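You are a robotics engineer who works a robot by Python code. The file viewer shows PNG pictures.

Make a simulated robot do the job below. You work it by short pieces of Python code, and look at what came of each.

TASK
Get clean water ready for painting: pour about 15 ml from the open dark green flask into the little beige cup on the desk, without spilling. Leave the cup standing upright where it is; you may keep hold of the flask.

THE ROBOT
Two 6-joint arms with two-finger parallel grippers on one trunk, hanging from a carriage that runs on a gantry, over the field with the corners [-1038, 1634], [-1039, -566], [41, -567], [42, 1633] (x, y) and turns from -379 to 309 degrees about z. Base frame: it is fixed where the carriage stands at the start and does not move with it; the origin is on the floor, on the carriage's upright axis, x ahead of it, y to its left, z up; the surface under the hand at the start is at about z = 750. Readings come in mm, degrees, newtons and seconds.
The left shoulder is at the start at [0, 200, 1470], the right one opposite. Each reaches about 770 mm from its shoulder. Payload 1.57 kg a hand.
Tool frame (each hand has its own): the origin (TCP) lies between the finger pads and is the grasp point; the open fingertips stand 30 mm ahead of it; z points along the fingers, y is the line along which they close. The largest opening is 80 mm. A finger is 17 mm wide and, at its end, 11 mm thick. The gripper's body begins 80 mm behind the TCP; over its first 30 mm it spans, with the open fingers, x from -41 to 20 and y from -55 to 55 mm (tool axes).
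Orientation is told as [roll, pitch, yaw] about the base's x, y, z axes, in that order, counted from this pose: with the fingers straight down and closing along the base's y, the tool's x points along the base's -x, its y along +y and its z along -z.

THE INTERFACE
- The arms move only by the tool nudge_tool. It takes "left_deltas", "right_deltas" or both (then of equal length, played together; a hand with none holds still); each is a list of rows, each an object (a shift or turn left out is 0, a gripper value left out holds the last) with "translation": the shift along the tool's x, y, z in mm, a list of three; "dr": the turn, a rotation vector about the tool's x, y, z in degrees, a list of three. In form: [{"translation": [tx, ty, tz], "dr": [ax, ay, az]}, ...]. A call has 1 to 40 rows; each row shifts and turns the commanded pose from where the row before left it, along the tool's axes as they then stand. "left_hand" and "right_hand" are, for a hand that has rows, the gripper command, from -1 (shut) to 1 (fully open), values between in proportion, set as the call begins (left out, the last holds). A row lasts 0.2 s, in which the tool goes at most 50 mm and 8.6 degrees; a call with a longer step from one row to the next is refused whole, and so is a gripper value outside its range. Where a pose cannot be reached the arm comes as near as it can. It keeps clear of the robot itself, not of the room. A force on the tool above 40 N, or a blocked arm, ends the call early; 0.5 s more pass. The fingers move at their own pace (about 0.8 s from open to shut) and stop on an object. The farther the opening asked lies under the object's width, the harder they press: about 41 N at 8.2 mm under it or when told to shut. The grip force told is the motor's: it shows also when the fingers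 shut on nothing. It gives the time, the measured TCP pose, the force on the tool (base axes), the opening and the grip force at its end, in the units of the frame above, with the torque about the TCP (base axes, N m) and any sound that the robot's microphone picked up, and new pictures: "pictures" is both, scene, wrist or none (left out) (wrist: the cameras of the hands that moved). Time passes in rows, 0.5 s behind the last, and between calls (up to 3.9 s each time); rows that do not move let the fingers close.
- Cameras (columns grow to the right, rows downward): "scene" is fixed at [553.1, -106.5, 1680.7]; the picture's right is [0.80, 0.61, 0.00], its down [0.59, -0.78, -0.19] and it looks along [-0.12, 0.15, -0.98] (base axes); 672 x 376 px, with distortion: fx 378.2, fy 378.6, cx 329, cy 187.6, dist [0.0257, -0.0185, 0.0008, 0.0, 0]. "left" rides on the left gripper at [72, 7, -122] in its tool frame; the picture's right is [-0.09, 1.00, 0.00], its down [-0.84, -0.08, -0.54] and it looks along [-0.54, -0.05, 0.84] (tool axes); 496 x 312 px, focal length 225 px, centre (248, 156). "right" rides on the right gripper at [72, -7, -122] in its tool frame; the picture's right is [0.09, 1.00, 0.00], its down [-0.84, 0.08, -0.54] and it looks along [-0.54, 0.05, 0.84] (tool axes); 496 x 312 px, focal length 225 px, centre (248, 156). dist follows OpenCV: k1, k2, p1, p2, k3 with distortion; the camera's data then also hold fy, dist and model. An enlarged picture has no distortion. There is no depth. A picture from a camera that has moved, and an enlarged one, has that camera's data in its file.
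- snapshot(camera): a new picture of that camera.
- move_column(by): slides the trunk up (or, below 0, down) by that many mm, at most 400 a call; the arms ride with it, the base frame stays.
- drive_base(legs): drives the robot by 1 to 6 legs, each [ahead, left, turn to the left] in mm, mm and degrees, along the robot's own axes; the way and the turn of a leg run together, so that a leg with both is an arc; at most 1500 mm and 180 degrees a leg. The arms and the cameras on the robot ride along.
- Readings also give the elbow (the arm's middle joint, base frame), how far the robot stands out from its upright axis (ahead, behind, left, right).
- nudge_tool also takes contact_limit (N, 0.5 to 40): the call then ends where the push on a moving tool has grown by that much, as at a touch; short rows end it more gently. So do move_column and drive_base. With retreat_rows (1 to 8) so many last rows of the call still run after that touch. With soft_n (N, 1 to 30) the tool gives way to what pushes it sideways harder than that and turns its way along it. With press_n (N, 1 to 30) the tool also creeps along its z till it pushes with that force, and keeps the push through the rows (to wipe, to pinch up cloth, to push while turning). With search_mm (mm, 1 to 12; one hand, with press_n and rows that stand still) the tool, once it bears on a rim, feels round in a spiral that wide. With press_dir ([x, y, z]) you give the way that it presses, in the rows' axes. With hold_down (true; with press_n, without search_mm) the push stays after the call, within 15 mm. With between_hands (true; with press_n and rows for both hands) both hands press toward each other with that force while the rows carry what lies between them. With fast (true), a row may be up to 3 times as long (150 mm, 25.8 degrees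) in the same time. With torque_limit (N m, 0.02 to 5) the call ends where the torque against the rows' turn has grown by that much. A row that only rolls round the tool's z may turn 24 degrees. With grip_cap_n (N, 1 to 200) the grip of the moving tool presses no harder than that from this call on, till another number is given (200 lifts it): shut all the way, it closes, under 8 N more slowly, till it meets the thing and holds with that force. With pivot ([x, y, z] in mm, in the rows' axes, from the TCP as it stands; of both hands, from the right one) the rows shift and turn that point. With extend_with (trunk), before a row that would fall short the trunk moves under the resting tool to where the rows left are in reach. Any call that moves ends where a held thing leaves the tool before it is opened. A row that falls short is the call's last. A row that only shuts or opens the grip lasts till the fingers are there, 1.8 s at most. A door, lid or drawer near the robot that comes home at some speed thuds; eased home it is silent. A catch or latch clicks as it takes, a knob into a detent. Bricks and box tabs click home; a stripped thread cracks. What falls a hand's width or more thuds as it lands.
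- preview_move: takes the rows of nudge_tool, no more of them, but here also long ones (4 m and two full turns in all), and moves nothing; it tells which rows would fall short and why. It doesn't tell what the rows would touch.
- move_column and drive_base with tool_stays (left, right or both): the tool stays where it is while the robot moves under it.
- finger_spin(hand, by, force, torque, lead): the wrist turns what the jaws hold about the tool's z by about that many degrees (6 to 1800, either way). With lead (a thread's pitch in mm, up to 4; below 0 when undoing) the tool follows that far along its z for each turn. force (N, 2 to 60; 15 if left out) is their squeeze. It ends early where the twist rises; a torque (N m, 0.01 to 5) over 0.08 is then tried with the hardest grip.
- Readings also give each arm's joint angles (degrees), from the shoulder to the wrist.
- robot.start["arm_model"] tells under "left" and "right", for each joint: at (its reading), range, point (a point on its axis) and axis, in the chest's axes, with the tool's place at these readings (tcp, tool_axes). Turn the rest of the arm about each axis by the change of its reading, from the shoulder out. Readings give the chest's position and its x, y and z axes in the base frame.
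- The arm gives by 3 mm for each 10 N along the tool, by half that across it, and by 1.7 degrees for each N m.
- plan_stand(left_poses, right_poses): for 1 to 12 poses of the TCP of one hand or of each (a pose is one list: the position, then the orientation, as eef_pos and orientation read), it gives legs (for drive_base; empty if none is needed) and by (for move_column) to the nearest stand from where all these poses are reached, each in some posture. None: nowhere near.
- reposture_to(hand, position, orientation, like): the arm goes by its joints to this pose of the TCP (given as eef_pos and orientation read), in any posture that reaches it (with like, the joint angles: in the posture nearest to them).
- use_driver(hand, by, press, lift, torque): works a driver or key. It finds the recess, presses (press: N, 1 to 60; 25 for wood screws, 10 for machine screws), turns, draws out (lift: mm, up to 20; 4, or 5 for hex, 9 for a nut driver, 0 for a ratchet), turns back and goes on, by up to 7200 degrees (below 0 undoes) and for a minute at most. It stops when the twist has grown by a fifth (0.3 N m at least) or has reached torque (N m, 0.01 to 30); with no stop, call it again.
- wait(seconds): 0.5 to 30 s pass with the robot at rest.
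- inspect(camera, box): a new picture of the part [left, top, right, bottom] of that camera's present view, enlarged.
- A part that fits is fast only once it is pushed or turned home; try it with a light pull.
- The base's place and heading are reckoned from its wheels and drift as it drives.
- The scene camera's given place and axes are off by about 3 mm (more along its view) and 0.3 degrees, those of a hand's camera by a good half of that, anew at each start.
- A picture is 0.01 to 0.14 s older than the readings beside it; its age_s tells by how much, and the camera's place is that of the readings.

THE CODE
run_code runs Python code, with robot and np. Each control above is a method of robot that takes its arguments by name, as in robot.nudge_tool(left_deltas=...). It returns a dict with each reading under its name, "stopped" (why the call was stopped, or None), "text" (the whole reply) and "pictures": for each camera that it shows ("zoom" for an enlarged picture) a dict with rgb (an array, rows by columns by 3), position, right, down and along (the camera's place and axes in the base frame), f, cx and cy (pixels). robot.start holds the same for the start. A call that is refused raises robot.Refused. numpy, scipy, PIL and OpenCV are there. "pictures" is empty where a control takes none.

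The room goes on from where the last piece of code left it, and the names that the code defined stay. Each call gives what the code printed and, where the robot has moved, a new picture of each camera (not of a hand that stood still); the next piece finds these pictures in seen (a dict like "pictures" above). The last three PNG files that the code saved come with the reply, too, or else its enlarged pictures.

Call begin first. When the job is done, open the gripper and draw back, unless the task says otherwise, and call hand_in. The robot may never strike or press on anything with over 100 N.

Request:
begin()

```text
The code runs in /workdir/runs/start0.
t: 0.0
left_eef_pos: [519.2, 199.9, 1093.2]
left_orientation: [0.0, -57.3, 0.0]
left_contact_force: [0.4, 0.6, 0.9]
left_torque: [0.02, 0.03, 0.0]
left_finger_gap: 80.1
left_gripper_force: 0.0
left_joint angles: [0.0, 11.9, 0.0, 94.6, 0.0, -49.2, 0.0]
left_elbow: [94.8, 198.0, 1179.5]
right_eef_pos: [519.6, -199.0, 1121.3]
right_orientation: [0.0, -57.6, 0.0]
right_contact_force: [-0.7, -1.1, 0.0]
right_torque: [0.01, 0.02, -0.02]
right_finger_gap: 79.8
right_gripper_force: 0.1
right_joint angles: [0.0, 12.9, 0.0, 99.7, 0.0, -55.0, 0.0]
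right_elbow: [98.1, -198.5, 1181.9]
trunk travel left (down, up): [-549.0, 87.0]
robot x, y, heading: [0.4, 0.8, 0.1]
stands out: [550.0, 94.0, 263.0, 263.0]
chest position: [0.4, 0.5, 1469.0]
chest axes: [[1.0, 0.0, 0.0], [0.0, 1.0, 0.0], [0.0, 0.0, 1.0]]
at 0 s; pictures: scene, right, left
```

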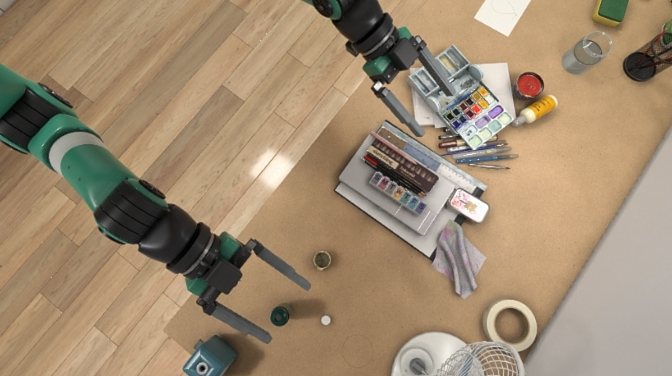

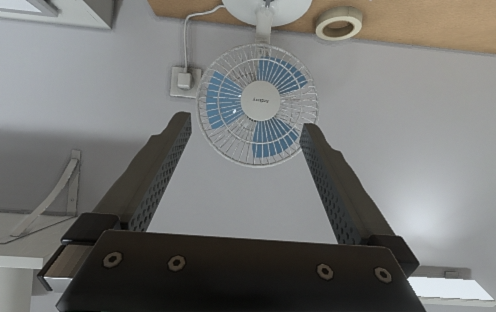

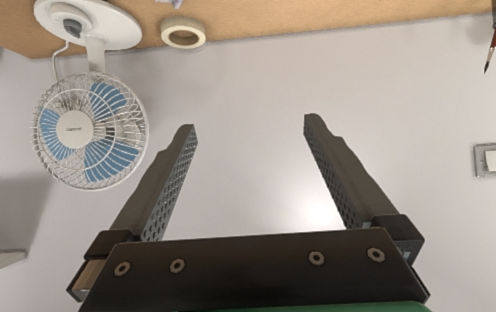

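```python
import json
print({k:v for k,v in robot.start.items() if k not in ('pictures','text')})
for k,v in robot.start['pictures'].items():
    print(k,{a:b for a,b in v.items() if a!='rgb'})
r=robot.inspect(camera='scene',box=[250,235,362,345])
print(r['text'])
r=robot.inspect(camera='scene',box=[150,180,450,376])
```

```text
{'stopped': None, 't': 0.0, 'left_eef_pos': [519.2, 199.9, 1093.2], 'left_orientation': [0.0, -57.3, 0.0], 'left_contact_force': [0.4, 0.6, 0.9], 'left_torque': [0.02, 0.03, 0.0], 'left_finger_gap': 80.1, 'left_gripper_force': 0.0, 'left_joint angles': [0.0, 11.9, 0.0, 94.6, 0.0, -49.2, 0.0], 'left_elbow': [94.8, 198.0, 1179.5], 'right_eef_pos': [519.6, -199.0, 1121.3], 'right_orientation': [0.0, -57.6, 0.0], 'right_contact_force': [-0.7, -1.1, 0.0], 'right_torque': [0.01, 0.02, -0.02], 'right_finger_gap': 79.8, 'right_gripper_force': 0.1, 'right_joint angles': [0.0, 12.9, 0.0, 99.7, 0.0, -55.0, 0.0], 'right_elbow': [98.1, -198.5, 1181.9], 'trunk travel left (down, up)': [-549.0, 87.0], 'robot x, y, heading': [0.4, 0.8, 0.1], 'stands out': [550.0, 94.0, 263.0, 263.0], 'chest position': [0.4, 0.5, 1469.0], 'chest axes': [[1.0, 0.0, 0.0], [0.0, 1.0, 0.0], [0.0, 0.0, 1.0]], 'arm_model': {'left': {'at': [0.0, 11.92, 0.0, 94.58, 0.0, -49.21, 0.0], 'range': [[-107.0, 107.0], [-66.0, 124.0], [0.0, 0.0], [2.0, 147.0], [-164.0, 164.0], [-55.0, 115.0], [-172.0, 172.0]], 'point': [[0.0, 199.6, 95.2], [0.0, 199.6, 0.0], [18.8, 199.6, -88.9], [95.3, 199.6, -289.4], [176.9, 199.6, -300.1], [330.2, 199.6, -254.7], [389.1, 199.6, -292.5]], 'axis': [[0.0, 0.0, 1.0], [0.0, -1.0, 0.0], [0.0, 0.0, 0.0], [0.0, -1.0, 0.0], [-0.9588, 0.0, -0.2841], [0.0, -1.0, 0.0], [-0.8415, 0.0, 0.5403]], 'slides': [False, False, False, False, False, False, False], 'tcp': [519.5, 199.6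, -376.2], 'tool_axes': [[-0.5403, 0.0, -0.8415], [0.0, 1.0, 0.0], [0.8415, 0.0, -0.5403]]}, 'right': {'at': [0.0, 12.86, 0.0, 99.71, -0.01, -55.0, 0.01], 'range': [[-107.0, 107.0], [-66.0, 124.0], [0.0, 0.0], [2.0, 147.0], [-164.0, 164.0], [-55.0, 115.0], [-172.0, 172.0]], 'point': [[0.0, -199.6, 95.2], [0.0, -199.6, 0.0], [20.2, -199.6, -88.6], [100.0, -199.6, -287.8], [182.3, -199.6, -289.8], [329.9, -199.6, -228.5], [389.0, -199.6, -266.0]], 'axis': [[0.0, 0.0, -1.0], [0.0, -1.0, 0.0], [0.0, 0.0, 0.0], [0.0, -1.0, 0.0], [0.9234, 0.0, 0.3838], [0.0, -1.0, 0.0002], [0.844, -0.0001, -0.5363]], 'slides': [False, False, False, False, False, False, False], 'tcp': [519.8, -199.6, -349.2], 'tool_axes': [[-0.5363, 0.0, -0.844], [0.0001, 1.0, 0.0], [0.844, -0.0001, -0.5363]]}}}
scene {'position': array([ 553.1, -106.5, 1680.7]), 'right': array([0.7954, 0.6061, 0.    ]), 'down': array([ 0.595 , -0.7808, -0.1906]), 'along': array([-0.1155,  0.1516, -0.9817]), 'f': 378.2, 'cx': 329.0, 'cy': 187.6, 'fy': 378.6, 'dist': array([ 0.0257, -0.0185,  0.0008,  0.    ,  0.    ]), 'model': 'radial', 'age_s': 0.071}
right {'position': array([ 379.6, -205.1, 1124.9]), 'right': array([-0.049 ,  0.9958, -0.0779]), 'down': array([-0.0095,  0.0775,  0.997 ]), 'along': array([0.9987, 0.0496, 0.0058]), 'f': 225.4, 'cx': 248.0, 'cy': 156.0, 'age_s': 0.049}
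left {'position': array([ 378.7,  206.3, 1098.7]), 'right': array([0.0492, 0.9957, 0.0777]), 'down': array([-0.0044, -0.0776,  0.997 ]), 'along': array([ 9.988e-01, -4.930e-02,  5.000e-04]), 'f': 225.4, 'cx': 248.0, 'cy': 156.0, 'age_s': 0.028}
3.46 times; it has an f, cx and cy of its own
at 0 s; pictures: 002_zoom.png, 003_zoom.png
```

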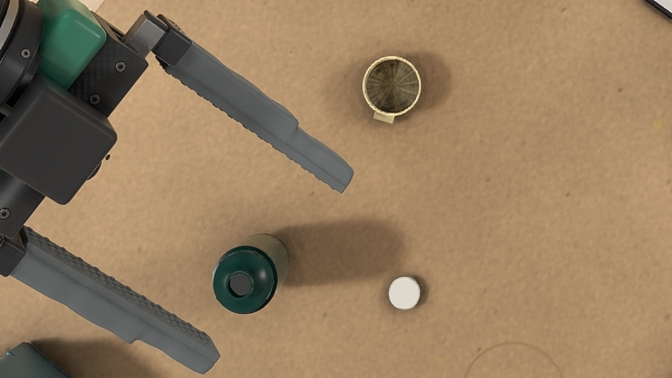

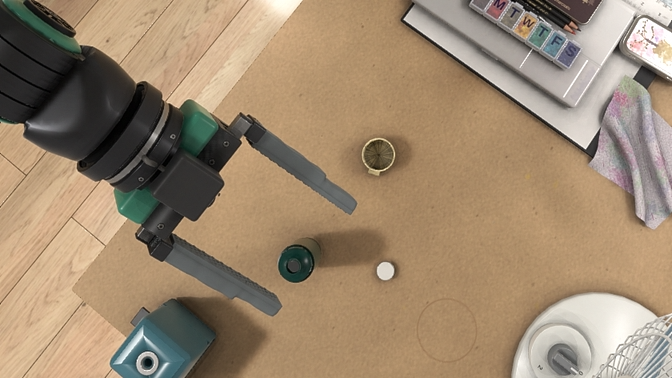

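```python
import cv2
from PIL import Image
from scipy.spatial.transform import Rotation as Rot
np.set_printoptions(precision=2,suppress=True)
def ray(p,u,v):
    x=(u-p['cx'])/p['f']; y=(v-p['cy'])/p.get('fy',p['f'])
    if 'dist' in p and p['dist'] is not None:
        K=np.array([[p['f'],0,p['cx']],[0,p.get('fy',p['f']),p['cy']],[0,0,1]])
        x,y=cv2.undistortPoints(np.array([[[u,v]]],float),K,np.array(p['dist'],float))[0,0]
    d=np.array(p['along'])+x*np.array(p['right'])+y*np.array(p['down'])
    return np.array(p['position'],float),d/np.linalg.norm(d)
def onz(p,u,v,z):
    o,d=ray(p,u,v); return o+d*(z-o[2])/d[2]
def proj(p,P):
    q=np.asarray(P,float)-p['position']
    z=q@p['along']; x=q@p['right']/z; y=q@p['down']/z
    if 'dist' in p and p['dist'] is not None:
        k1,k2,p1,p2,k3=p['dist']; r2=x*x+y*y; s=1+k1*r2+k2*r2*r2+k3*r2**3
        x,y=x*s+2*p1*x*y+p2*(r2+2*x*x), y*s+p1*(r2+2*y*y)+2*p2*x*y
    return np.stack([p['cx']+p['f']*x,p['cy']+p.get('fy',p['f'])*y],-1)
def tri(rays):
    A=np.zeros((3,3));b=np.zeros(3)
    for o,d in rays:
        M=np.eye(3)-np.outer(d,d);A+=M;b+=M@o
    P=np.linalg.solve(A,b)
    return P,[np.linalg.norm((np.eye(3)-np.outer(d,d))@(P-o)) for o,d in rays]
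R0=np.array([[-1,0,0],[0,1,0],[0,0,-1]],float)
def ori2R(o): return Rot.from_euler('xyz',o,degrees=True).as_matrix()@R0
def R2ori(R): return Rot.from_matrix(R@R0.T).as_euler('xyz',degrees=True)
print(ori2R([0,-57.6,0]))
S=robot.start['pictures']['scene']
for n,(u,v) in dict(cup=(322,260),flasktop=(279.5,317.5),cap=(326,320),fanbase=(425,365),corner=(165,330),sharp=(210,360)).items():
    print(n,[onz(S,u,v,z) for z in (750,800,850)])
zc=robot.inspect(camera='scene',box=[302,240,342,280])['pictures']['zoom']
zf=robot.inspect(camera='scene',box=[261,295,301,335])['pictures']['zoom']
for i in range(3):
    r=robot.wait(seconds=10); print(r['text'] if i==0 else (r['right_contact_force'],r['right_torque']))
```

```text
[[-0.54  0.    0.84]
 [ 0.    1.    0.  ]
 [-0.84  0.   -0.54]]
cup [array([ 537.94, -114.46,  750.  ]), array([ 538.76, -114.04,  800.  ]), array([ 539.57, -113.61,  850.  ])]
flasktop [array([ 538.98, -279.22,  750.  ]), array([ 539.74, -269.95,  800.  ]), array([ 540.5 , -260.67,  850.  ])]
cap [array([ 629.04, -217.71,  750.  ]), array([ 624.96, -211.74,  800.  ]), array([ 620.88, -205.76,  850.  ])]
fanbase [array([ 867.83, -157.69,  750.  ]), array([ 850.92, -154.94,  800.  ]), array([ 834.01, -152.19,  850.  ])]
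corner [array([ 344.54, -460.83,  750.  ]), array([ 355.74, -441.8 ,  800.  ]), array([ 366.95, -422.76,  850.  ])]
sharp [array([ 470.2 , -447.09,  750.  ]), array([ 474.66, -428.79,  800.  ]), array([ 479.11, -410.49,  850.  ])]
t: 10.0
left_eef_pos: [519.2, 199.9, 1093.2]
left_orientation: [0.0, -57.3, 0.0]
left_contact_force: [-0.2, -0.1, 0.0]
left_mean force: [-0.07, -0.09, -0.02]
left_torque: [-0.03, 0.0, -0.03]
left_finger_gap: 80.1
left_gripper_force: 0.0
left_joint angles: [0.0, 11.9, 0.0, 94.6, 0.0, -49.2, 0.0]
left_elbow: [94.8, 198.0, 1179.5]
right_eef_pos: [519.6, -199.0, 1121.3]
right_orientation: [0.0, -57.6, 0.0]
right_contact_force: [-0.4, -0.1, 0.1]
right_mean force: [-0.06, 0.01, 0.06]
right_torque: [-0.02, 0.0, -0.03]
right_finger_gap: 79.8
right_gripper_force: 0.1
right_joint angles: [0.0, 12.9, 0.0, 99.7, 0.0, -55.0, 0.0]
right_elbow: [98.1, -198.5, 1181.9]
trunk travel left (down, up): [-549.0, 87.0]
robot x, y, heading: [0.4, 0.8, 0.1]
stands out: [550.0, 94.0, 263.0, 263.0]
chest position: [0.4, 0.5, 1469.0]
chest axes: [[1.0, 0.0, 0.0], [0.0, 1.0, 0.0], [0.0, 0.0, 1.0]]
([0.4, -0.4, 0.2], [-0.01, 0.01, 0.02])
([-0.5, -0.5, 0.2], [0.03, 0.01, -0.05])
at 30 s; pictures: scene, 004_zoom.png, 005_zoom.png
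```

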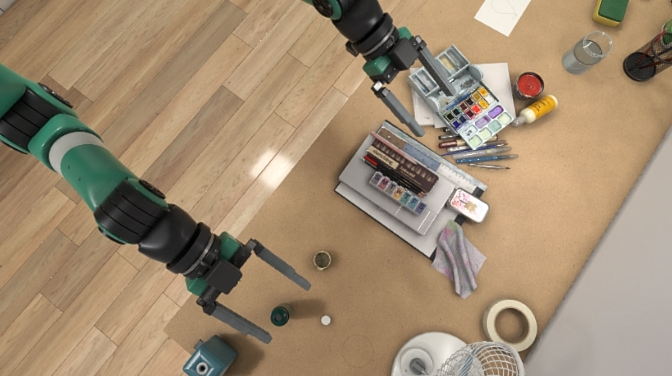

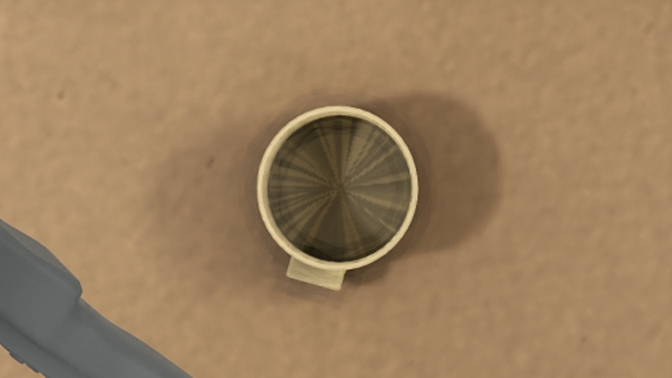

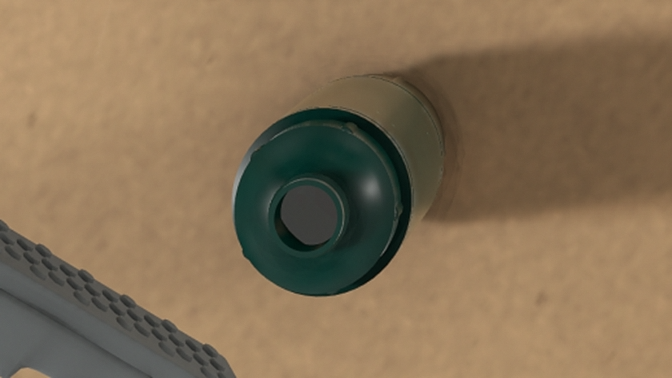

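```python
last=r
AM=robot.start['arm_model']
def fk(hand,q,chest=None):
    m=AM[hand]; T=np.eye(4); pts=[]
    for i in range(7):
        pts.append((T@np.r_[m['point'][i],1])[:3])
        a=np.array(m['axis'][i],float)
        if np.linalg.norm(a)<.5: continue
        Rm=Rot.from_rotvec(a/np.linalg.norm(a)*np.radians(q[i]-m['at'][i])).as_matrix()
        Ti=np.eye(4);Ti[:3,:3]=Rm;p=np.array(m['point'][i]);Ti[:3,3]=p-Rm@p
        T=T@Ti
    P=(T@np.r_[m['tcp'],1])[:3]; R=T[:3,:3]@np.array(m['tool_axes']).T
    if chest is None: chest=(np.array(last['chest position']),np.array(last['chest axes']).T)
    return chest[1]@P+chest[0], chest[1]@R, np.array([chest[1]@p+chest[0] for p in pts])
from scipy.optimize import least_squares
def ik(hand,P,R,q0,chest=None):
    idx=[0,1,3,4,5,6]; rg=np.array(AM[hand]['range'])[idx]
    def f(x):
        q=np.zeros(7);q[idx]=x;p,r_,_=fk(hand,q,chest)
        return np.r_[p-P,200*Rot.from_matrix(r_@R.T).as_rotvec()]
    s=least_squares(f,np.clip(np.array(q0,float)[idx],rg[:,0]+.01,rg[:,1]-.01),bounds=(rg[:,0],rg[:,1]))
    q=np.zeros(7);q[idx]=s.x
    return q,np.linalg.norm(s.fun)
def pose(hand): return np.array(last[hand+'_eef_pos'],float),ori2R(last[hand+'_orientation'])
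def rows_between(P0,Ra,P1,Rb,step=30,astep=6,n=None):
    rv=Rot.from_matrix(Ra.T@Rb).as_rotvec()
    if n is None: n=int(max(1,np.ceil(np.linalg.norm(P1-P0)/step),np.ceil(np.degrees(np.linalg.norm(rv))/astep)))
    rows=[];Rc=Ra
    for i in range(n):
        rows.append({'translation':(Rc.T@(P1-P0)/n).tolist(),'dr':np.degrees(rv/n).tolist()})
        Rc=Rc@Rot.from_rotvec(rv/n).as_matrix()
    return rows
def brief(r,hand):
    print(hand,'t',r['t'],'pos',r[hand+'_eef_pos'],'ori',r[hand+'_orientation'],'F',r[hand+'_contact_force'],'gap',r[hand+'_finger_gap'],'grip',r[hand+'_gripper_force'],'q',r[hand+'_joint angles'],'chest',r['chest position'],'stopped',r['stopped'])
def goto(hand,P,R,step=30,astep=6,check=True,**kw):
    global last
    P0,Ra=pose(hand); rows=rows_between(P0,Ra,np.array(P,float),R,step,astep)
    for k in range(0,len(rows),40):
        last=robot.nudge_tool(**{hand+'_deltas':rows[k:k+40]},**kw)
        if last['stopped']: break
    brief(last,hand); return last
def prev(hand,P,R):
    P0,Ra=pose(hand); rows=rows_between(P0,Ra,np.array(P,float),R,45,8)
    print(robot.preview_move(**{hand+'_deltas':rows})['text'])
print(fk('right',last['right_joint angles']))
for P,o in [((400,-185,960),(0,-25,0)),((410,-185,830),(0,-48,0))]:
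  for cz in (1469,1370,1270):
    print(P,cz,ik('right',np.array(P),ori2R(o),last['right_joint angles'],(np.array([0,0,cz]),np.eye(3))))
prev('right',(400,-185,960),ori2R((0,-25,0)))
goto('right',(400,-185,960),ori2R((0,-25,0)))
```

```text
(array([ 520.43, -199.07, 1120.09]), array([[-0.54, -0.  ,  0.84],
       [-0.  ,  1.  ,  0.  ],
       [-0.84,  0.  , -0.54]]), array([[   0.4 , -199.1 , 1564.2 ],
       [   0.4 , -199.1 , 1469.  ],
       [  20.66, -199.1 , 1380.41],
       [ 100.6 , -199.1 , 1181.27],
       [ 182.9 , -199.1 , 1179.31],
       [ 330.47, -199.1 , 1240.69],
       [ 389.59, -199.09, 1203.22]]))
(400, -185, 960) 1469 (array([ -2.62,   2.01,   0.  ,  86.67,  -1.26, -55.  ,   2.94]), np.float64(35.72832418148652))
(400, -185, 960) 1370 (array([ -2.49,  -6.16,   0.  , 107.42,  -1.09, -55.  ,   2.52]), np.float64(83.07089901249647))
(400, -185, 960) 1270 (array([ -2.4 , -10.81,   0.  , 123.55,  -0.98, -55.  ,   2.21]), np.float64(126.46929659418971))
(410, -185, 830) 1469 (array([-3.4 , 20.31,  0.  , 14.41, 11.04, 13.12, -8.47]), np.float64(3.267616603503132))
(410, -185, 830) 1370 (array([ -3.44,  -2.21,   0.  ,  79.2 ,  -5.26, -29.15,   6.9 ]), np.float64(9.85261365104892e-13))
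(410, -185, 830) 1270 (array([ -3.44,  -5.12,   0.  , 106.89,  -3.16, -53.87,   4.17]), np.float64(5.294732515976653e-13))
right hand would fall short: row 1, 2, 3, 4 (row 1: joint 5 at its end (1 is at the shoulder); short by 29.0 mm and 5.0 degrees; no clear posture reaches the last pose from here; it does with the tool turned by [-14.0, 0.0, -6.0] degrees about the base axes; with extend_with the robot looks for a place from which the rows are in reach)
right t 30.7 pos [515.0, -200.0, 1110.9] ori [-0.5, -56.5, 0.3] F [-0.1, 0.7, 0.1] gap 79.8 grip 0.0 q [-0.1, 12.1, 0.0, 99.4, -0.2, -55.1, 0.0] chest [0.4, 0.5, 1469.0] stopped None
at 31 s; pictures: scene, right
```

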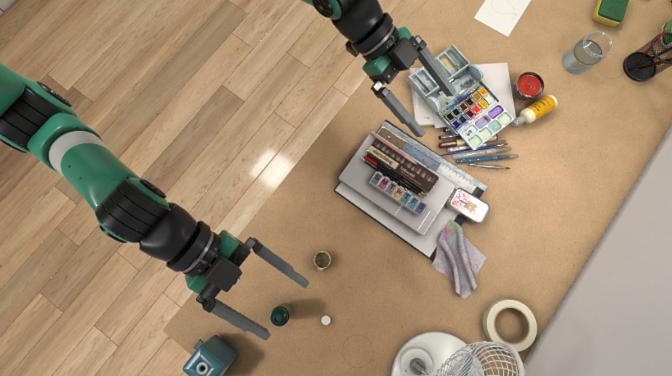

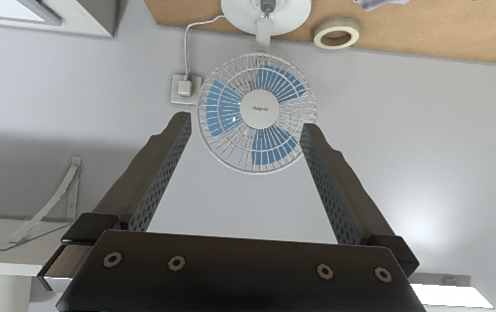

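```python
def pathcheck(hand,poses,q=None,chest=None,verbose=True):
    if q is None: q=last[hand+'_joint angles']
    worst=0;qs=[]
    for P,R in poses:
        q,e=ik(hand,np.array(P,float),R,q,chest); worst=max(worst,e); qs.append(q)
    qs=np.array(qs)
    if verbose: print('worst',round(worst,2),'min',qs.min(0),'max',qs.max(0),'end',qs[-1])
    return worst,qs
def interp(P0,Ra,P1,Rb,n):
    rv=Rot.from_matrix(Ra.T@Rb).as_rotvec()
    return [(P0+(np.array(P1,float)-P0)*t,Ra@Rot.from_rotvec(rv*t).as_matrix()) for t in np.linspace(0,1,n+1)[1:]]
def go(hand,P,R,**kw):
    w,qs=pathcheck(hand,interp(*pose(hand),P,R,10))
    if w>1: raise RuntimeError('not reachable')
    return goto(hand,P,R,**kw)
for P,o in [((400,-185,900),(0,-35,0)),((420,-185,1000),(0,-50,0)),((420,-185,870),(0,-35,0))]:
    pathcheck('right',interp(*pose('right'),P,ori2R(o),10))
go('right',(420,-185,1000),ori2R((0,-50,0)))
go('right',(410,-185,880),ori2R((0,-35,0)),pictures='both')
```

```text
worst 0.0 min [ -2.98   2.75   0.    74.48  -2.54 -54.43   0.33] max [ -0.26  10.28   0.    98.5   -0.55 -42.47   4.31] end [ -2.98   2.92   0.    74.48  -2.54 -42.47   4.31]
worst 0.0 min [ -3.26  -4.22   0.    97.53  -3.64 -54.22   0.32] max [ -0.26  10.22   0.   100.22  -0.55 -43.41   4.74] end [ -3.26  -4.22   0.    97.53  -3.64 -43.41   4.74]
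worst 0.0 min [ -2.77   6.8    0.    56.49  -3.01 -53.59   0.34] max [ -0.26  10.55   0.    97.39  -0.55 -32.     4.83] end [ -2.77  10.44   0.    56.49  -3.01 -32.     4.83]
worst 0.0 min [ -3.26  -4.22   0.    97.53  -3.64 -54.22   0.32] max [ -0.26  10.22   0.   100.22  -0.55 -43.41   4.74] end [ -3.26  -4.22   0.    97.53  -3.64 -43.41   4.74]
right t 32.4 pos [419.3, -182.3, 998.4] ori [0.5, -49.8, -0.6] F [-0.3, 0.1, 0.4] gap 79.8 grip 0.0 q [-3.9, -4.1, 0.0, 97.1, -4.1, -43.3, 5.8] chest [0.4, 0.5, 1469.0] stopped None
worst 0.0 min [ -3.74  -3.53   0.    64.16  -4.04 -43.02   4.62] max [ -2.87   6.88   0.    94.74  -2.8  -36.11   5.8 ] end [ -2.87   6.88   0.    64.16  -2.8  -36.11   4.62]
right t 33.8 pos [409.2, -184.5, 881.0] ori [-0.1, -35.2, 0.3] F [-0.4, 0.1, -0.2] gap 79.8 grip 0.1 q [-3.0, 6.5, 0.0, 64.8, -2.7, -36.2, 4.3] chest [0.3, 0.5, 1469.0] stopped None
at 34 s; pictures: scene, right
```

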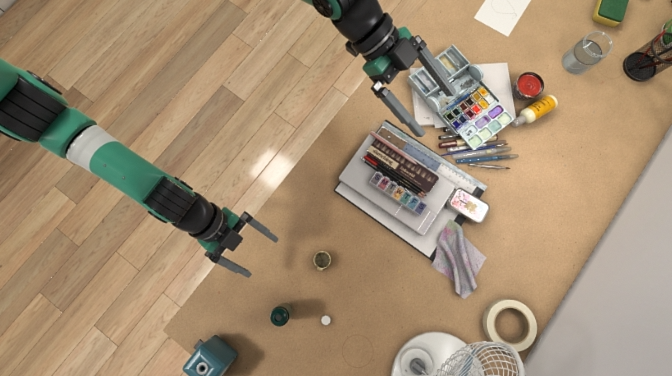

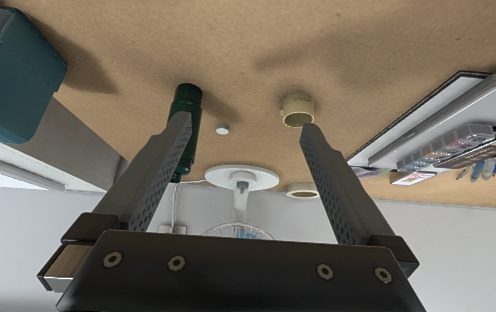

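```python
v1=seen['right']
zc1=robot.inspect(camera='right',box=[268,82,328,138])['pictures']['zoom']
last=robot.move_column(by=-100,tool_stays='right'); brief(last,'right');brief(last,'left')
go('right',(410,-245,835),ori2R((0,-55,0)),pictures='both')
v2=last['pictures']['right']
```

```text
right t 35.4 pos [409.2, -185.1, 883.4] ori [0.1, -35.2, 0.3] F [0.1, -0.3, -0.2] gap 79.8 grip 0.0 q [-2.9, 2.4, 0.0, 85.7, -1.8, -52.9, 3.3] chest [0.2, 0.3, 1409.7] stopped None
left t 35.4 pos [520.0, 199.5, 1030.4] ori [0.0, -57.3, 0.0] F [0.9, -0.4, -0.9] gap 80.1 grip 0.2 q [0.0, 11.9, 0.0, 94.1, 0.0, -48.7, 0.0] chest [0.2, 0.3, 1409.7] stopped None
worst 0.0 min [ -1.51  -0.67   0.    59.4   -0.89 -48.79 -62.05] max [ 11.46   1.45   0.    84.51  55.94 -11.32   1.57] end [ 11.46   1.45   0.    59.4   55.94 -11.32 -62.05]
right t 36.7 pos [411.2, -244.0, 833.9] ori [-0.6, -54.9, 0.3] F [1.1, 0.0, 0.5] gap 79.8 grip 0.0 q [10.8, 1.6, 0.0, 59.2, 53.7, -10.4, -59.7] chest [0.2, 0.3, 1409.7] stopped None
at 37 s; pictures: scene, right, left, 016_zoom.png
```

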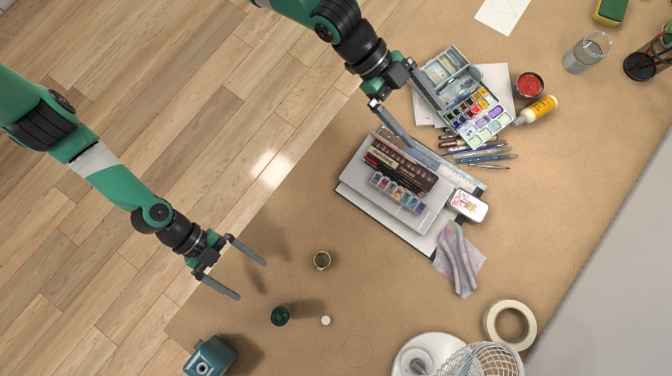

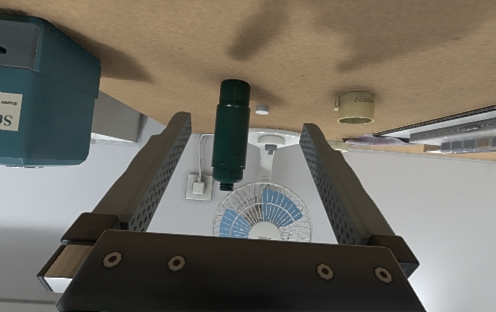

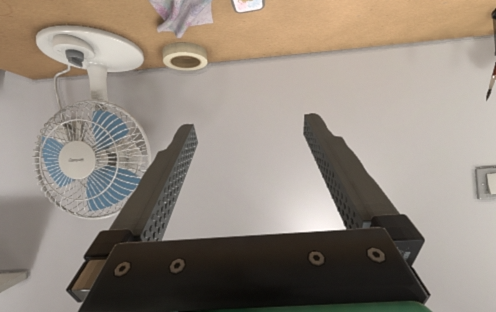

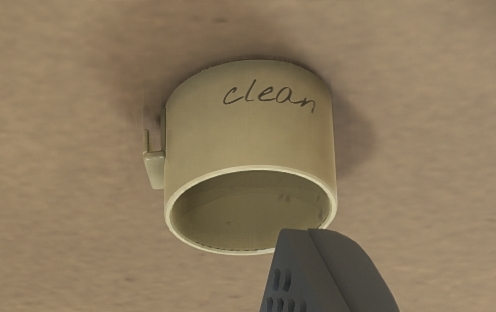

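```python
def save(p,name,scale=1,rot=False):
    a=p['rgb'] if isinstance(p,dict) else p
    if scale!=1: a=cv2.resize(a,None,fx=scale,fy=scale,interpolation=cv2.INTER_CUBIC)
    if rot: a=a[::-1,::-1]
    Image.fromarray(np.ascontiguousarray(a)).save(name)
zf2=robot.inspect(camera='right',box=[172,72,292,198])['pictures']['zoom']
zf3=robot.inspect(camera='right',box=[190,150,270,200])['pictures']['zoom']
zc2=robot.inspect(camera='right',box=[316,83,396,133])['pictures']['zoom']
for z in (zf2,zf3,zc2): print({a:b for a,b in z.items() if a!='rgb'},z['rgb'].shape)
save(zf2,'a.png',2);save(zf3,'b.png',2);save(zc2,'c.png',2)
```

```text
{'position': array([ 268.6, -250.2,  845.5]), 'right': array([-0.05,  1.  , -0.08]), 'down': array([0.04, 0.08, 1.  ]), 'along': array([ 1.  ,  0.05, -0.04]), 'f': 558.1, 'cx': 287.6, 'cy': 208.0, 'age_s': 0.03} (312, 496, 3)
{'position': array([ 268.6, -250.2,  845.5]), 'right': array([-0.05,  1.  , -0.08]), 'down': array([0.04, 0.08, 1.  ]), 'along': array([ 1.  ,  0.05, -0.04]), 'f': 1397.3, 'cx': 359.6, 'cy': 38.2, 'age_s': 0.03} (312, 496, 3)
{'position': array([ 268.6, -250.2,  845.5]), 'right': array([-0.05,  1.  , -0.08]), 'down': array([0.04, 0.08, 1.  ]), 'along': array([ 1.  ,  0.05, -0.04]), 'f': 1397.3, 'cx': -421.6, 'cy': 453.6, 'age_s': 0.03} (312, 496, 3)
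at 37 s; pictures: a.png, b.png, c.png
```

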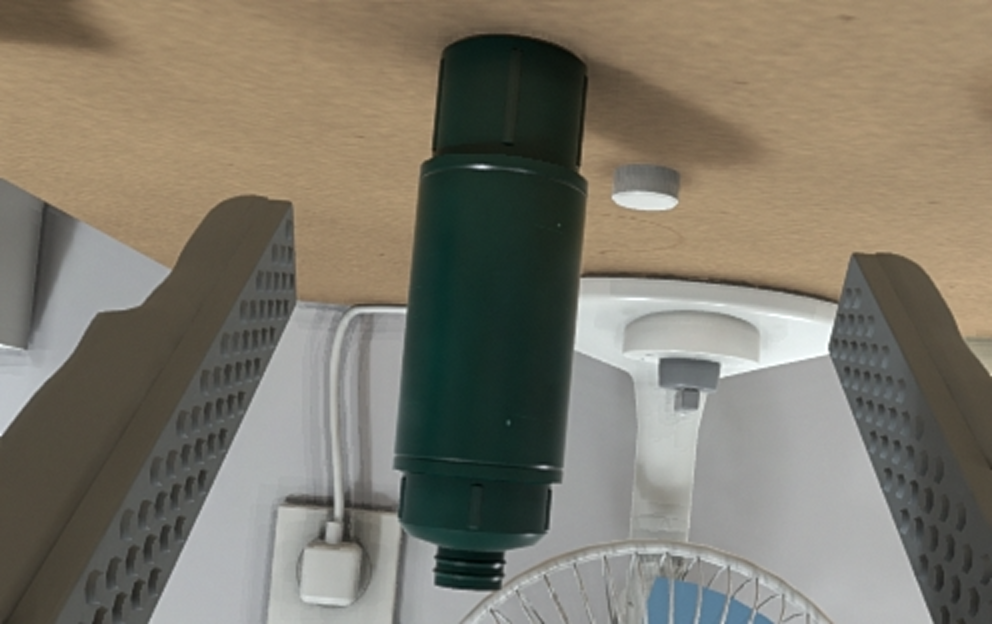

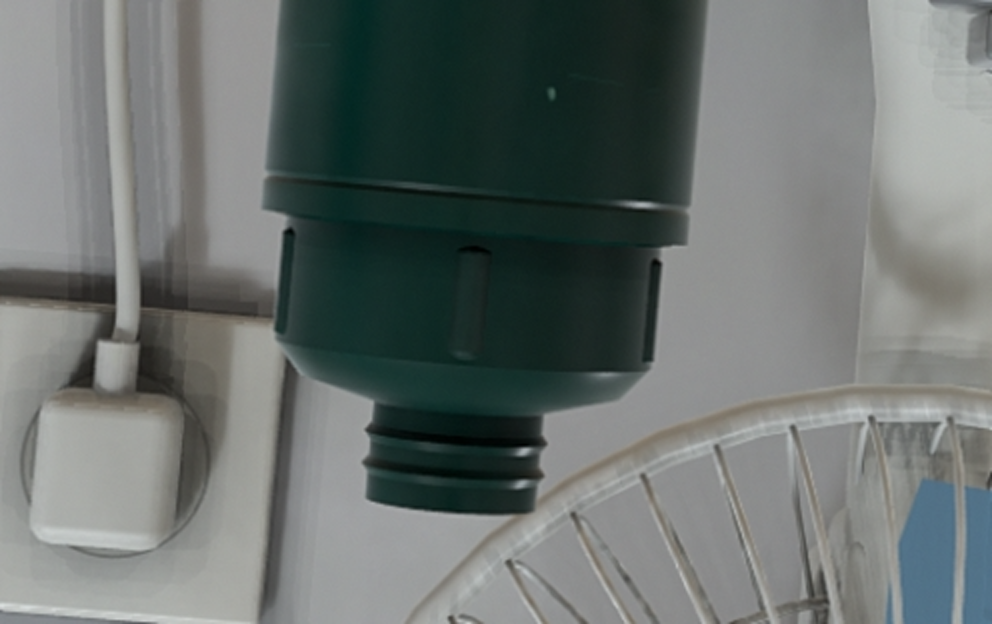

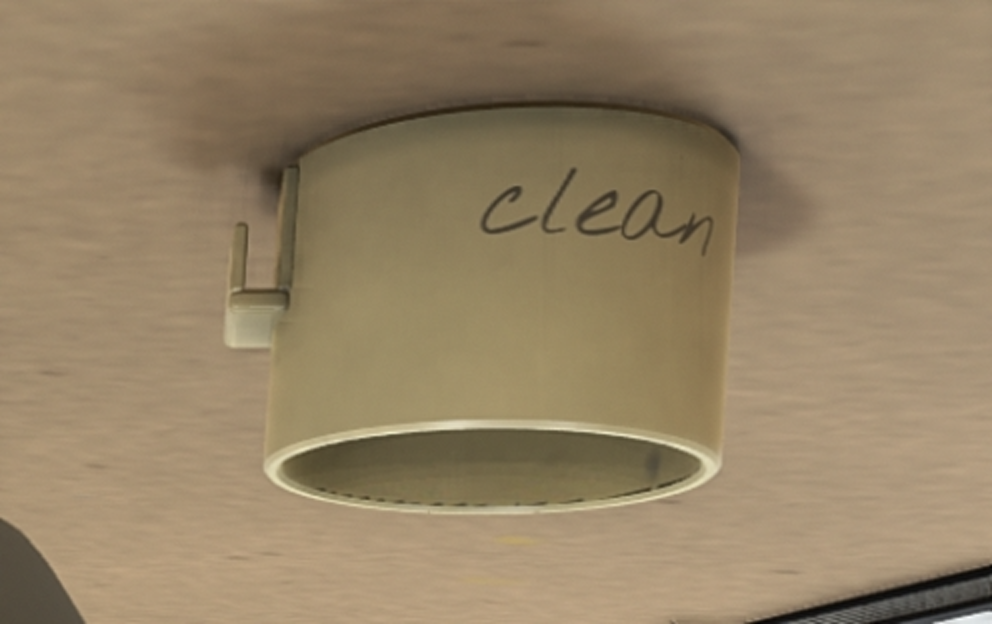

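```python
def circ(c,r,n=np.array([0,0,1.]),N=720):
    n=np.array(n,float);n/=np.linalg.norm(n);a=np.cross(n,[1,0,0.] if abs(n[0])<.9 else [0,1.,0]);a/=np.linalg.norm(a);b=np.cross(n,a)
    t=np.linspace(0,2*np.pi,N,endpoint=False)
    return np.array(c)+r*(np.cos(t)[:,None]*a+np.sin(t)[:,None]*b)
def h(u,v): return ((u+.5)/2-.5,(v+.5)/2-.5)
print('cup rim',tri([ray(zc,337.5,187.5),ray(zc2,*h(493,466)),ray(zc1,250.5,210)]))
print('flask mouth',tri([ray(zf,306.5,216),ray(zf3,*h(450,505))]))
def dist_circle(p,pts,c,r):
    q=proj(p,circ(c,r,N=3000)); return np.array([np.min(np.linalg.norm(q-np.array(x),axis=1)) for x in pts])
obs=[(zc,[(257,187),(418,187),(337,106),(337,269)]),
     (zc2,[h(264,466),h(722,464),h(500,420),h(490,514)]),
     (zc1,[(164,213),(337,208),(250,165.5),(240,255)])]
s=least_squares(lambda x:np.concatenate([dist_circle(p,pts,x[:3],x[3]) for p,pts in obs]),[539,-114,783,20],diff_step=1e-4)
print(s.x,s.fun)
cupc=s.x[:3];cupr=s.x[3]
# table height from the cup's foot
for z in (746,748,750,752,754):
    print(z,dist_circle(zc2,[h(540,106),h(400,122),h(680,120)],[cupc[0],cupc[1],z],cupr),dist_circle(zc1,[(262,60),(200,70)],[cupc[0],cupc[1],z],cupr))
def onx(p,u,v,x):
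    o,d=ray(p,u,v); return o+d*(x-o[0])/d[0]
for n,p,uv in [('neckL',zf3,(366,497)),('neckR',zf3,(535,510)),('neckbaseL',zf3,(373,403)),('neckbaseR',zf3,(543,414)),('shL',zf3,(276,342)),('shR',zf3,(652,372)),('slvL',zf3,(262,208)),('slvR',zf3,(688,243)),('slvbL',zf2,(421,168)),('slvbR',zf2,(587,182)),('botL',zf2,(441,52)),('botR',zf2,(588,66))]:
    print(n,onx(p,*h(*uv),541))
```

```text
cup rim (array([ 537.13, -111.42,  778.94]), [np.float64(2.684438256635778), np.float64(2.364662595899386), np.float64(0.8247071521782957)])
flask mouth (array([ 538.72, -259.01,  877.07]), [np.float64(0.9106754257446176), np.float64(0.9106754257446357)])
[ 537.03 -111.59  779.98   20.49] [ 1.61  2.35 13.31  7.32  6.85  9.87  0.84  1.78  0.72  0.44  4.13  3.59]
746 [23.43 24.45 15.65] [13.71 10.75]
748 [12.8  14.42  9.88] [6.77 4.57]
750 [2.16 4.33 0.22] [0.21 1.75]
752 [ 8.48  5.81 10.45] [7.22 8.18]
754 [19.14 16.   20.77] [14.27 14.71]
neckL [ 541.   -268.1   877.37]
neckR [ 541.   -251.77  877.37]
neckbaseL [ 541.   -268.22  868.31]
neckbaseR [ 541.   -251.78  868.09]
shL [ 541.   -278.02  863.19]
shR [ 541.   -241.58  863.21]
slvL [ 541.   -280.49  850.43]
slvR [ 541.   -239.13  850.46]
slvbL [ 541.   -280.16  776.55]
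slvbR [ 541.   -239.33  776.15]
botL [ 541.   -277.8   747.39]
botR [ 541.   -241.45  747.25]
at 37 s; pictures: none, as the robot has not moved
```

```python
import time
CUP=np.array([537.3,-112.,780.]); FL=np.array([539.,-259.8,750.]); FTOP=877.2
def unit(v): v=np.array(v,float);return v/np.linalg.norm(v)
def Rz(a): return Rot.from_euler('z',a,degrees=True).as_matrix()
def Rax(ax,a): return Rot.from_rotvec(unit(ax)*np.radians(a)).as_matrix()
camL=dict(p=np.array([72,7,-122.]),r=unit([-0.09,1,0]),d=unit([-0.84,-0.08,-0.54]),a=unit([-0.54,-0.05,0.84]))
def viewpose(T,az,dep,D,roll,v=100):
    los=np.array([np.cos(np.radians(dep))*np.cos(np.radians(az)),np.cos(np.radians(dep))*np.sin(np.radians(az)),-np.sin(np.radians(dep))])
    lt=unit(camL['a']+camL['d']*(v-156)/225)
    rt=unit(camL['r']-lt*(camL['r']@lt)); dt=np.cross(lt,rt)
    rw=unit(np.cross(los,[0,0,1])); rw=Rax(los,roll)@rw; dw=np.cross(los,rw)
    R=np.c_[rw,dw,los]@np.c_[rt,dt,lt].T
    return np.array(T)-D*los-R@camL['p'],R
def best_ik(hand,P,R,chest):
    out=[]
    for q0 in ([0,10,0,80,0,-30,0],[0,10,0,80,60,30,90],[0,10,0,80,-60,30,-90],[0,10,0,80,60,-30,-150],[0,10,0,80,-60,-30,150],[0,10,0,80,60,30,-120],[0,10,0,80,-60,30,120],[0,10,0,80,140,30,0],[0,10,0,80,-140,30,0]):
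        q,e=ik(hand,P,R,q0,chest)
        if e<.5 and not any(np.abs(q-o).max()<2 for o in out): out.append(q)
    return out
ch=(np.array([0,0,1270.]),np.eye(3))
for az in (-55,-70):
  for roll in (0,45,-45):
    P,R=viewpose(CUP,az,50,310,roll)
    print(az,roll,P,R[:,2],best_ik('left',P,R,ch))
Rg=ori2R((0,-68,0)); Pg=np.array([539,-259.8,822.])
print('grasp',best_ik('right',Pg,Rg,ch))
```

```text
-55 0 [461.83  -3.39 892.47] [ 0.49 -0.7  -0.52] [array([  -7.34,   16.43,    0.  ,   86.45, -134.99,   63.48,  -48.5 ])]
-55 45 [482.41   2.76 898.15] [ 0.26 -0.77 -0.58] [array([  -3.11,   31.48,    0.  ,   66.36, -129.04,   77.19,  -99.26])]
-55 -45 [448.49 -20.36 897.71] [ 0.64 -0.51 -0.58] [array([ -18.99,   10.98,    0.  ,   98.94, -161.07,   58.31,   17.07])]
-70 0 [492.51  12.44 892.47] [ 0.29 -0.8  -0.52] [array([  -0.84,   32.39,    0.  ,   60.04, -123.51,   73.62,  -71.58])]
-70 45 [513.98  13.05 898.15] [ 0.05 -0.81 -0.58] []
-70 -45 [475.24  -0.5  897.71] [ 0.48 -0.66 -0.58] [array([  -8.08,   19.99,    0.  ,   85.57, -140.56,   66.78,   -9.57])]
grasp [array([ 10.33,  15.36,   0.  ,  62.92,  42.47, -14.25, -45.48]), array([  10.33,   15.37,    0.  ,   62.91, -137.49,   14.25,  134.48])]
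at 37 s; pictures: none, as the robot has not moved
```

```python
PL,RL=viewpose(CUP,-68,50,325,0)
qL=best_ik('left',PL,RL,ch); print(PL,R2ori(RL),qL)
last=robot.reposture_to(hand='left',position=(PL+[0,0,140]).tolist(),orientation=R2ori(RL).tolist(),like=qL[0].tolist())
brief(last,'left');brief(last,'right')
```

```text
[484.59  19.75 903.96] [  8.46  58.48 121.88] [array([  -0.19,   28.77,    0.  ,   69.23, -125.1 ,   75.65,  -66.02])]
left t 40.0 pos [483.7, 19.5, 1044.0] ori [8.7, 58.5, 122.2] F [-0.1, -0.2, -0.8] gap 80.1 grip 0.0 q [-0.1, 28.8, 0.0, 69.5, -125.1, 75.8, -65.7] chest [0.3, 0.3, 1409.7] stopped None
right t 40.0 pos [409.7, -244.5, 834.3] ori [-0.6, -54.8, 0.3] F [1.2, -0.3, 0.4] gap 79.8 grip 0.0 q [10.7, 1.6, 0.0, 59.1, 53.6, -10.4, -59.5] chest [0.3, 0.3, 1409.7] stopped None
at 40 s; pictures: scene, left
```

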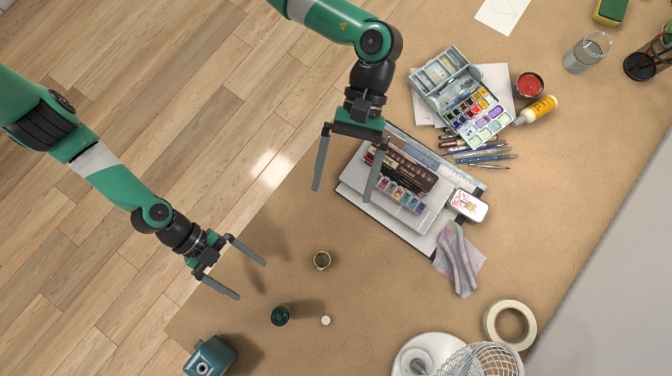

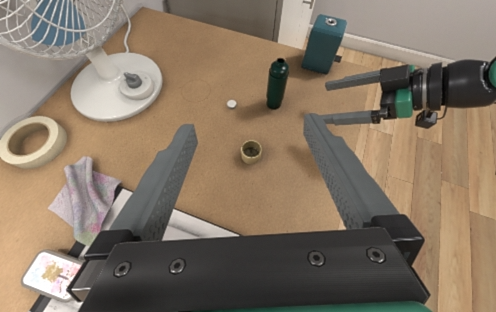

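```python
def look(cam,P,half=26,asp=None):
    p=robot.snapshot(camera=cam)['pictures'][cam]
    u,v=proj(p,P); H,W=p['rgb'].shape[:2]; a=W/H
    b=[max(0,u-half*a),max(0,v-half),min(W,u+half*a),min(H,v+half)]
    return robot.inspect(camera=cam,box=[int(round(x)) for x in b])['pictures']['zoom']
zl0=look('left',CUP-[0,0,12],20)
zlf0=look('left',[539,-259.8,860],26)
last=robot.move_column(by=-140,tool_stays='right'); brief(last,'right');brief(last,'left')
zl1=look('left',CUP-[0,0,12],24)
save(zl0,'a.png',2);save(zlf0,'b.png',2);save(zl1,'c.png',2)
```

```text
right t 42.6 pos [410.8, -244.5, 834.2] ori [-0.6, -54.8, 0.3] F [-0.3, -0.2, -0.4] gap 79.8 grip 0.1 q [10.7, -7.6, 0.0, 105.7, 12.0, -44.3, -15.0] chest [0.8, -0.8, 1268.9] stopped None
left t 42.6 pos [484.7, 19.5, 903.5] ori [8.9, 58.4, 122.3] F [-0.4, -0.2, -0.5] gap 80.1 grip 0.1 q [-0.2, 28.8, 0.0, 69.9, -125.2, 76.1, -65.3] chest [0.8, -0.8, 1268.9] stopped None
at 43 s; pictures: scene, left, a.png, b.png, c.png
```

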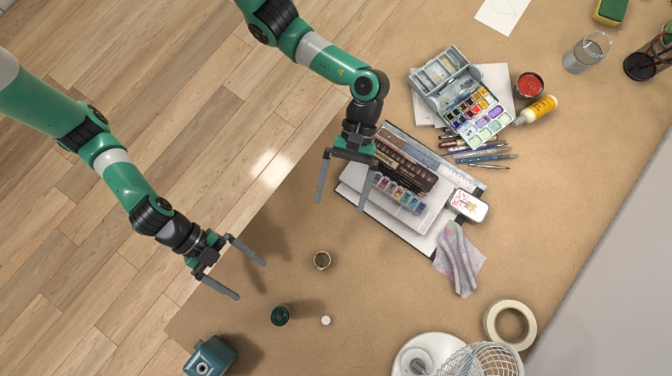

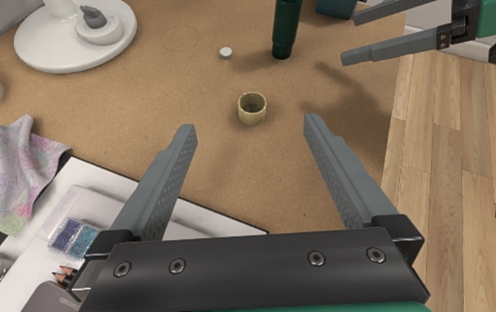

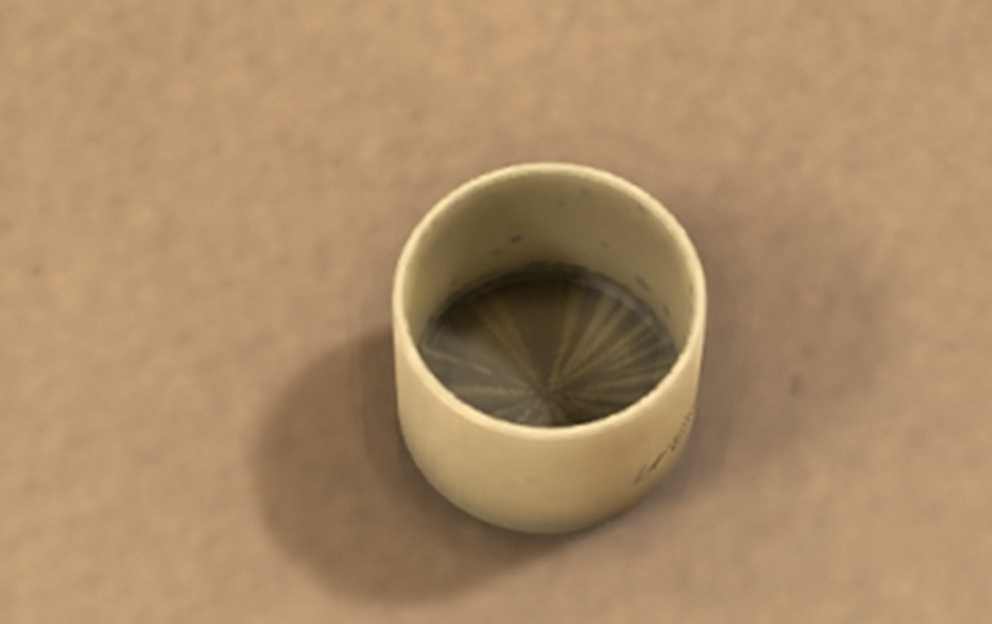

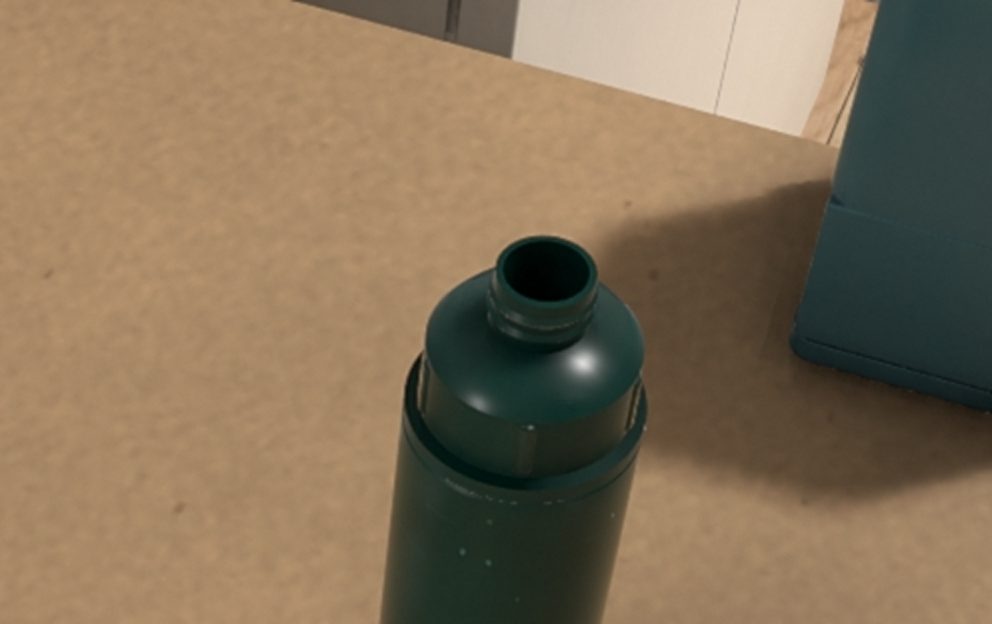

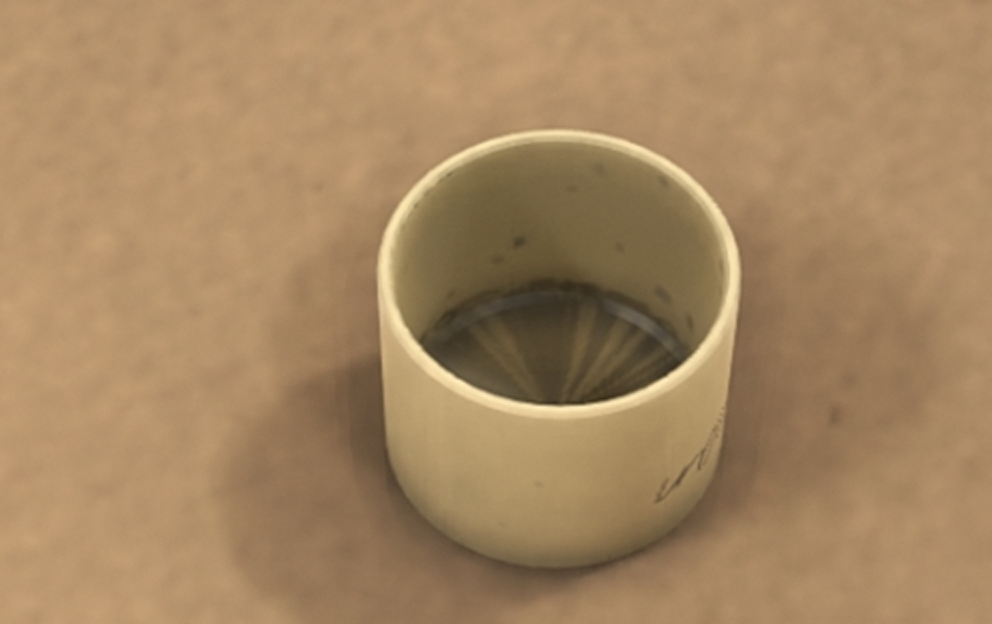

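```python
from scipy.spatial import cKDTree
def fit_rim(p,pts,z=780.,r=None):
    W=np.array([onz(p,*x,z) for x in pts])[:,:2]
    s=least_squares(lambda x:np.linalg.norm(W-x[:2],axis=1)-x[2],np.r_[W.mean(0),20])
    return s.x,s.fun
o1=fit_rim(zl1,[h(378,268),h(741,272),h(555,128),h(560,418)]);i1=fit_rim(zl1,[h(393,268),h(725,272),h(555,140),h(560,405)])
o0=fit_rim(zl0,[h(393,298),h(707,300),h(550,162),h(550,440)]);i0=fit_rim(zl0,[h(407,298),h(693,300),h(550,174),h(550,427)])
print(o1,i1,o0,i0,sep='\n')
print('scene',fit_rim(zc,[(257,187),(418,187),(337,106),(337,269)]))
def wallz(p,uv,c,r):
    o,d=ray(p,*uv); a=d[:2]@d[:2]; b=2*d[:2]@(o[:2]-c[:2]); cc=(o[:2]-c[:2])@(o[:2]-c[:2])-r*r
    t=(-b+np.sqrt(b*b-4*a*cc))/(2*a); return (o+t*d)[2]
print('floor edge',wallz(zl1,h(552,281),i1[0],i1[0][2]),wallz(zl1,h(552,293),i1[0],i1[0][2]),wallz(zl0,h(548,264),i0[0],i0[0][2]))
print('floor centre',tri([ray(zl0,*h(548,396)),(np.r_[i0[0][:2],700],np.array([0,0,1.]))]))
print('mouth',tri([ray(zlf0,*h(546,273)),ray(zf3,*h(450,505))]),tri([ray(zlf0,*h(546,273)),ray(zf,306.5,216)]))
print('cup',tri([ray(zl1,*h(559,272)),ray(zc2,*h(493,466)),ray(zc,337.5,187.5)]))
Rg=ori2R((0,-66,0))
go('right',(470,-259.8,830),Rg,step=15,pictures='both')
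```

```text
(array([ 529.56, -111.51,   19.75]), array([-0.04, -0.04,  0.04,  0.04]))
(array([ 529.61, -111.47,   18.06]), array([-0.03, -0.03,  0.03,  0.03]))
(array([ 530.13, -111.42,   19.81]), array([ 0.,  0., -0., -0.]))
(array([ 530.13, -111.42,   18.03]), array([ 0.01,  0.01, -0.01, -0.01]))
scene (array([ 538.5 , -113.63,   19.8 ]), array([ 0.05,  0.05, -0.05, -0.05]))
floor edge 755.7620473352821 753.5441481929474 755.6466632096971
floor centre (array([ 530.06, -111.45,  752.04]), [np.float64(0.07777396294229993), np.float64(0.07777396294218224)])
mouth (array([ 531.28, -258.27,  874.85]), [np.float64(2.032997409175986), np.float64(2.032997409176227)]) (array([ 535.53, -260.43,  869.31]), [np.float64(3.221072412063789), np.float64(3.2210724120637084)])
cup (array([ 533.98, -112.33,  779.2 ]), [np.float64(4.137738386100662), np.float64(1.9485537398080073), np.float64(4.757923070967489)])
worst 0.0 min [ 10.95  -6.97   0.    86.49  13.02 -42.33 -31.98] max [ 12.7    0.7    0.   104.02  28.97 -24.49 -16.04] end [ 12.7    0.7    0.    86.49  28.97 -24.49 -31.98]
right t 44.1 pos [470.1, -257.8, 830.7] ori [0.3, -66.0, -0.1] F [-0.2, 0.0, -0.3] gap 79.8 grip 0.1 q [12.8, 0.8, 0.0, 86.8, 29.2, -25.1, -32.1] chest [0.7, -0.8, 1269.0] stopped None
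at 44 s; pictures: scene, right
```

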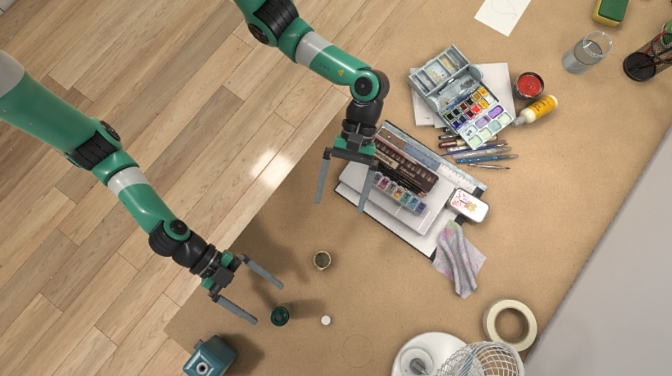

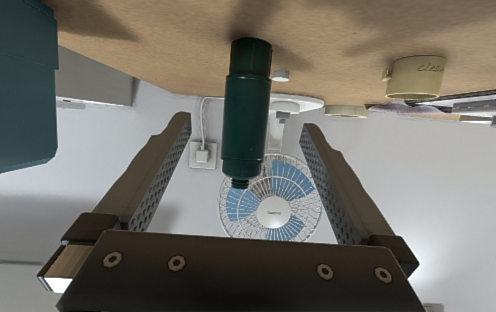

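```python
v3=last['pictures']['right']
zf4=robot.inspect(camera='right',box=[120,32,376,193])['pictures']['zoom']
zf5=robot.inspect(camera='right',box=[202,142,282,192])['pictures']['zoom']
zc4=robot.inspect(camera='right',box=[366,48,458,106])['pictures']['zoom']
save(zf4,'a.png',2);save(zf5,'b.png',2);save(zc4,'c.png',2)
s=least_squares(lambda x:np.concatenate([dist_circle(p,pts,x[:3],x[3]) for p,pts in obs[1:]]),[536,-111,780,20],diff_step=1e-4)
print(s.x,s.fun)
print(zf4['position'])
```

```text
[ 532.81 -112.23  781.09   20.22] [1.26 1.78 1.99 0.53 0.92 2.65 1.38 1.38]
[ 329.8 -265.5  815.3]
at 44 s; pictures: a.png, b.png, c.png
```

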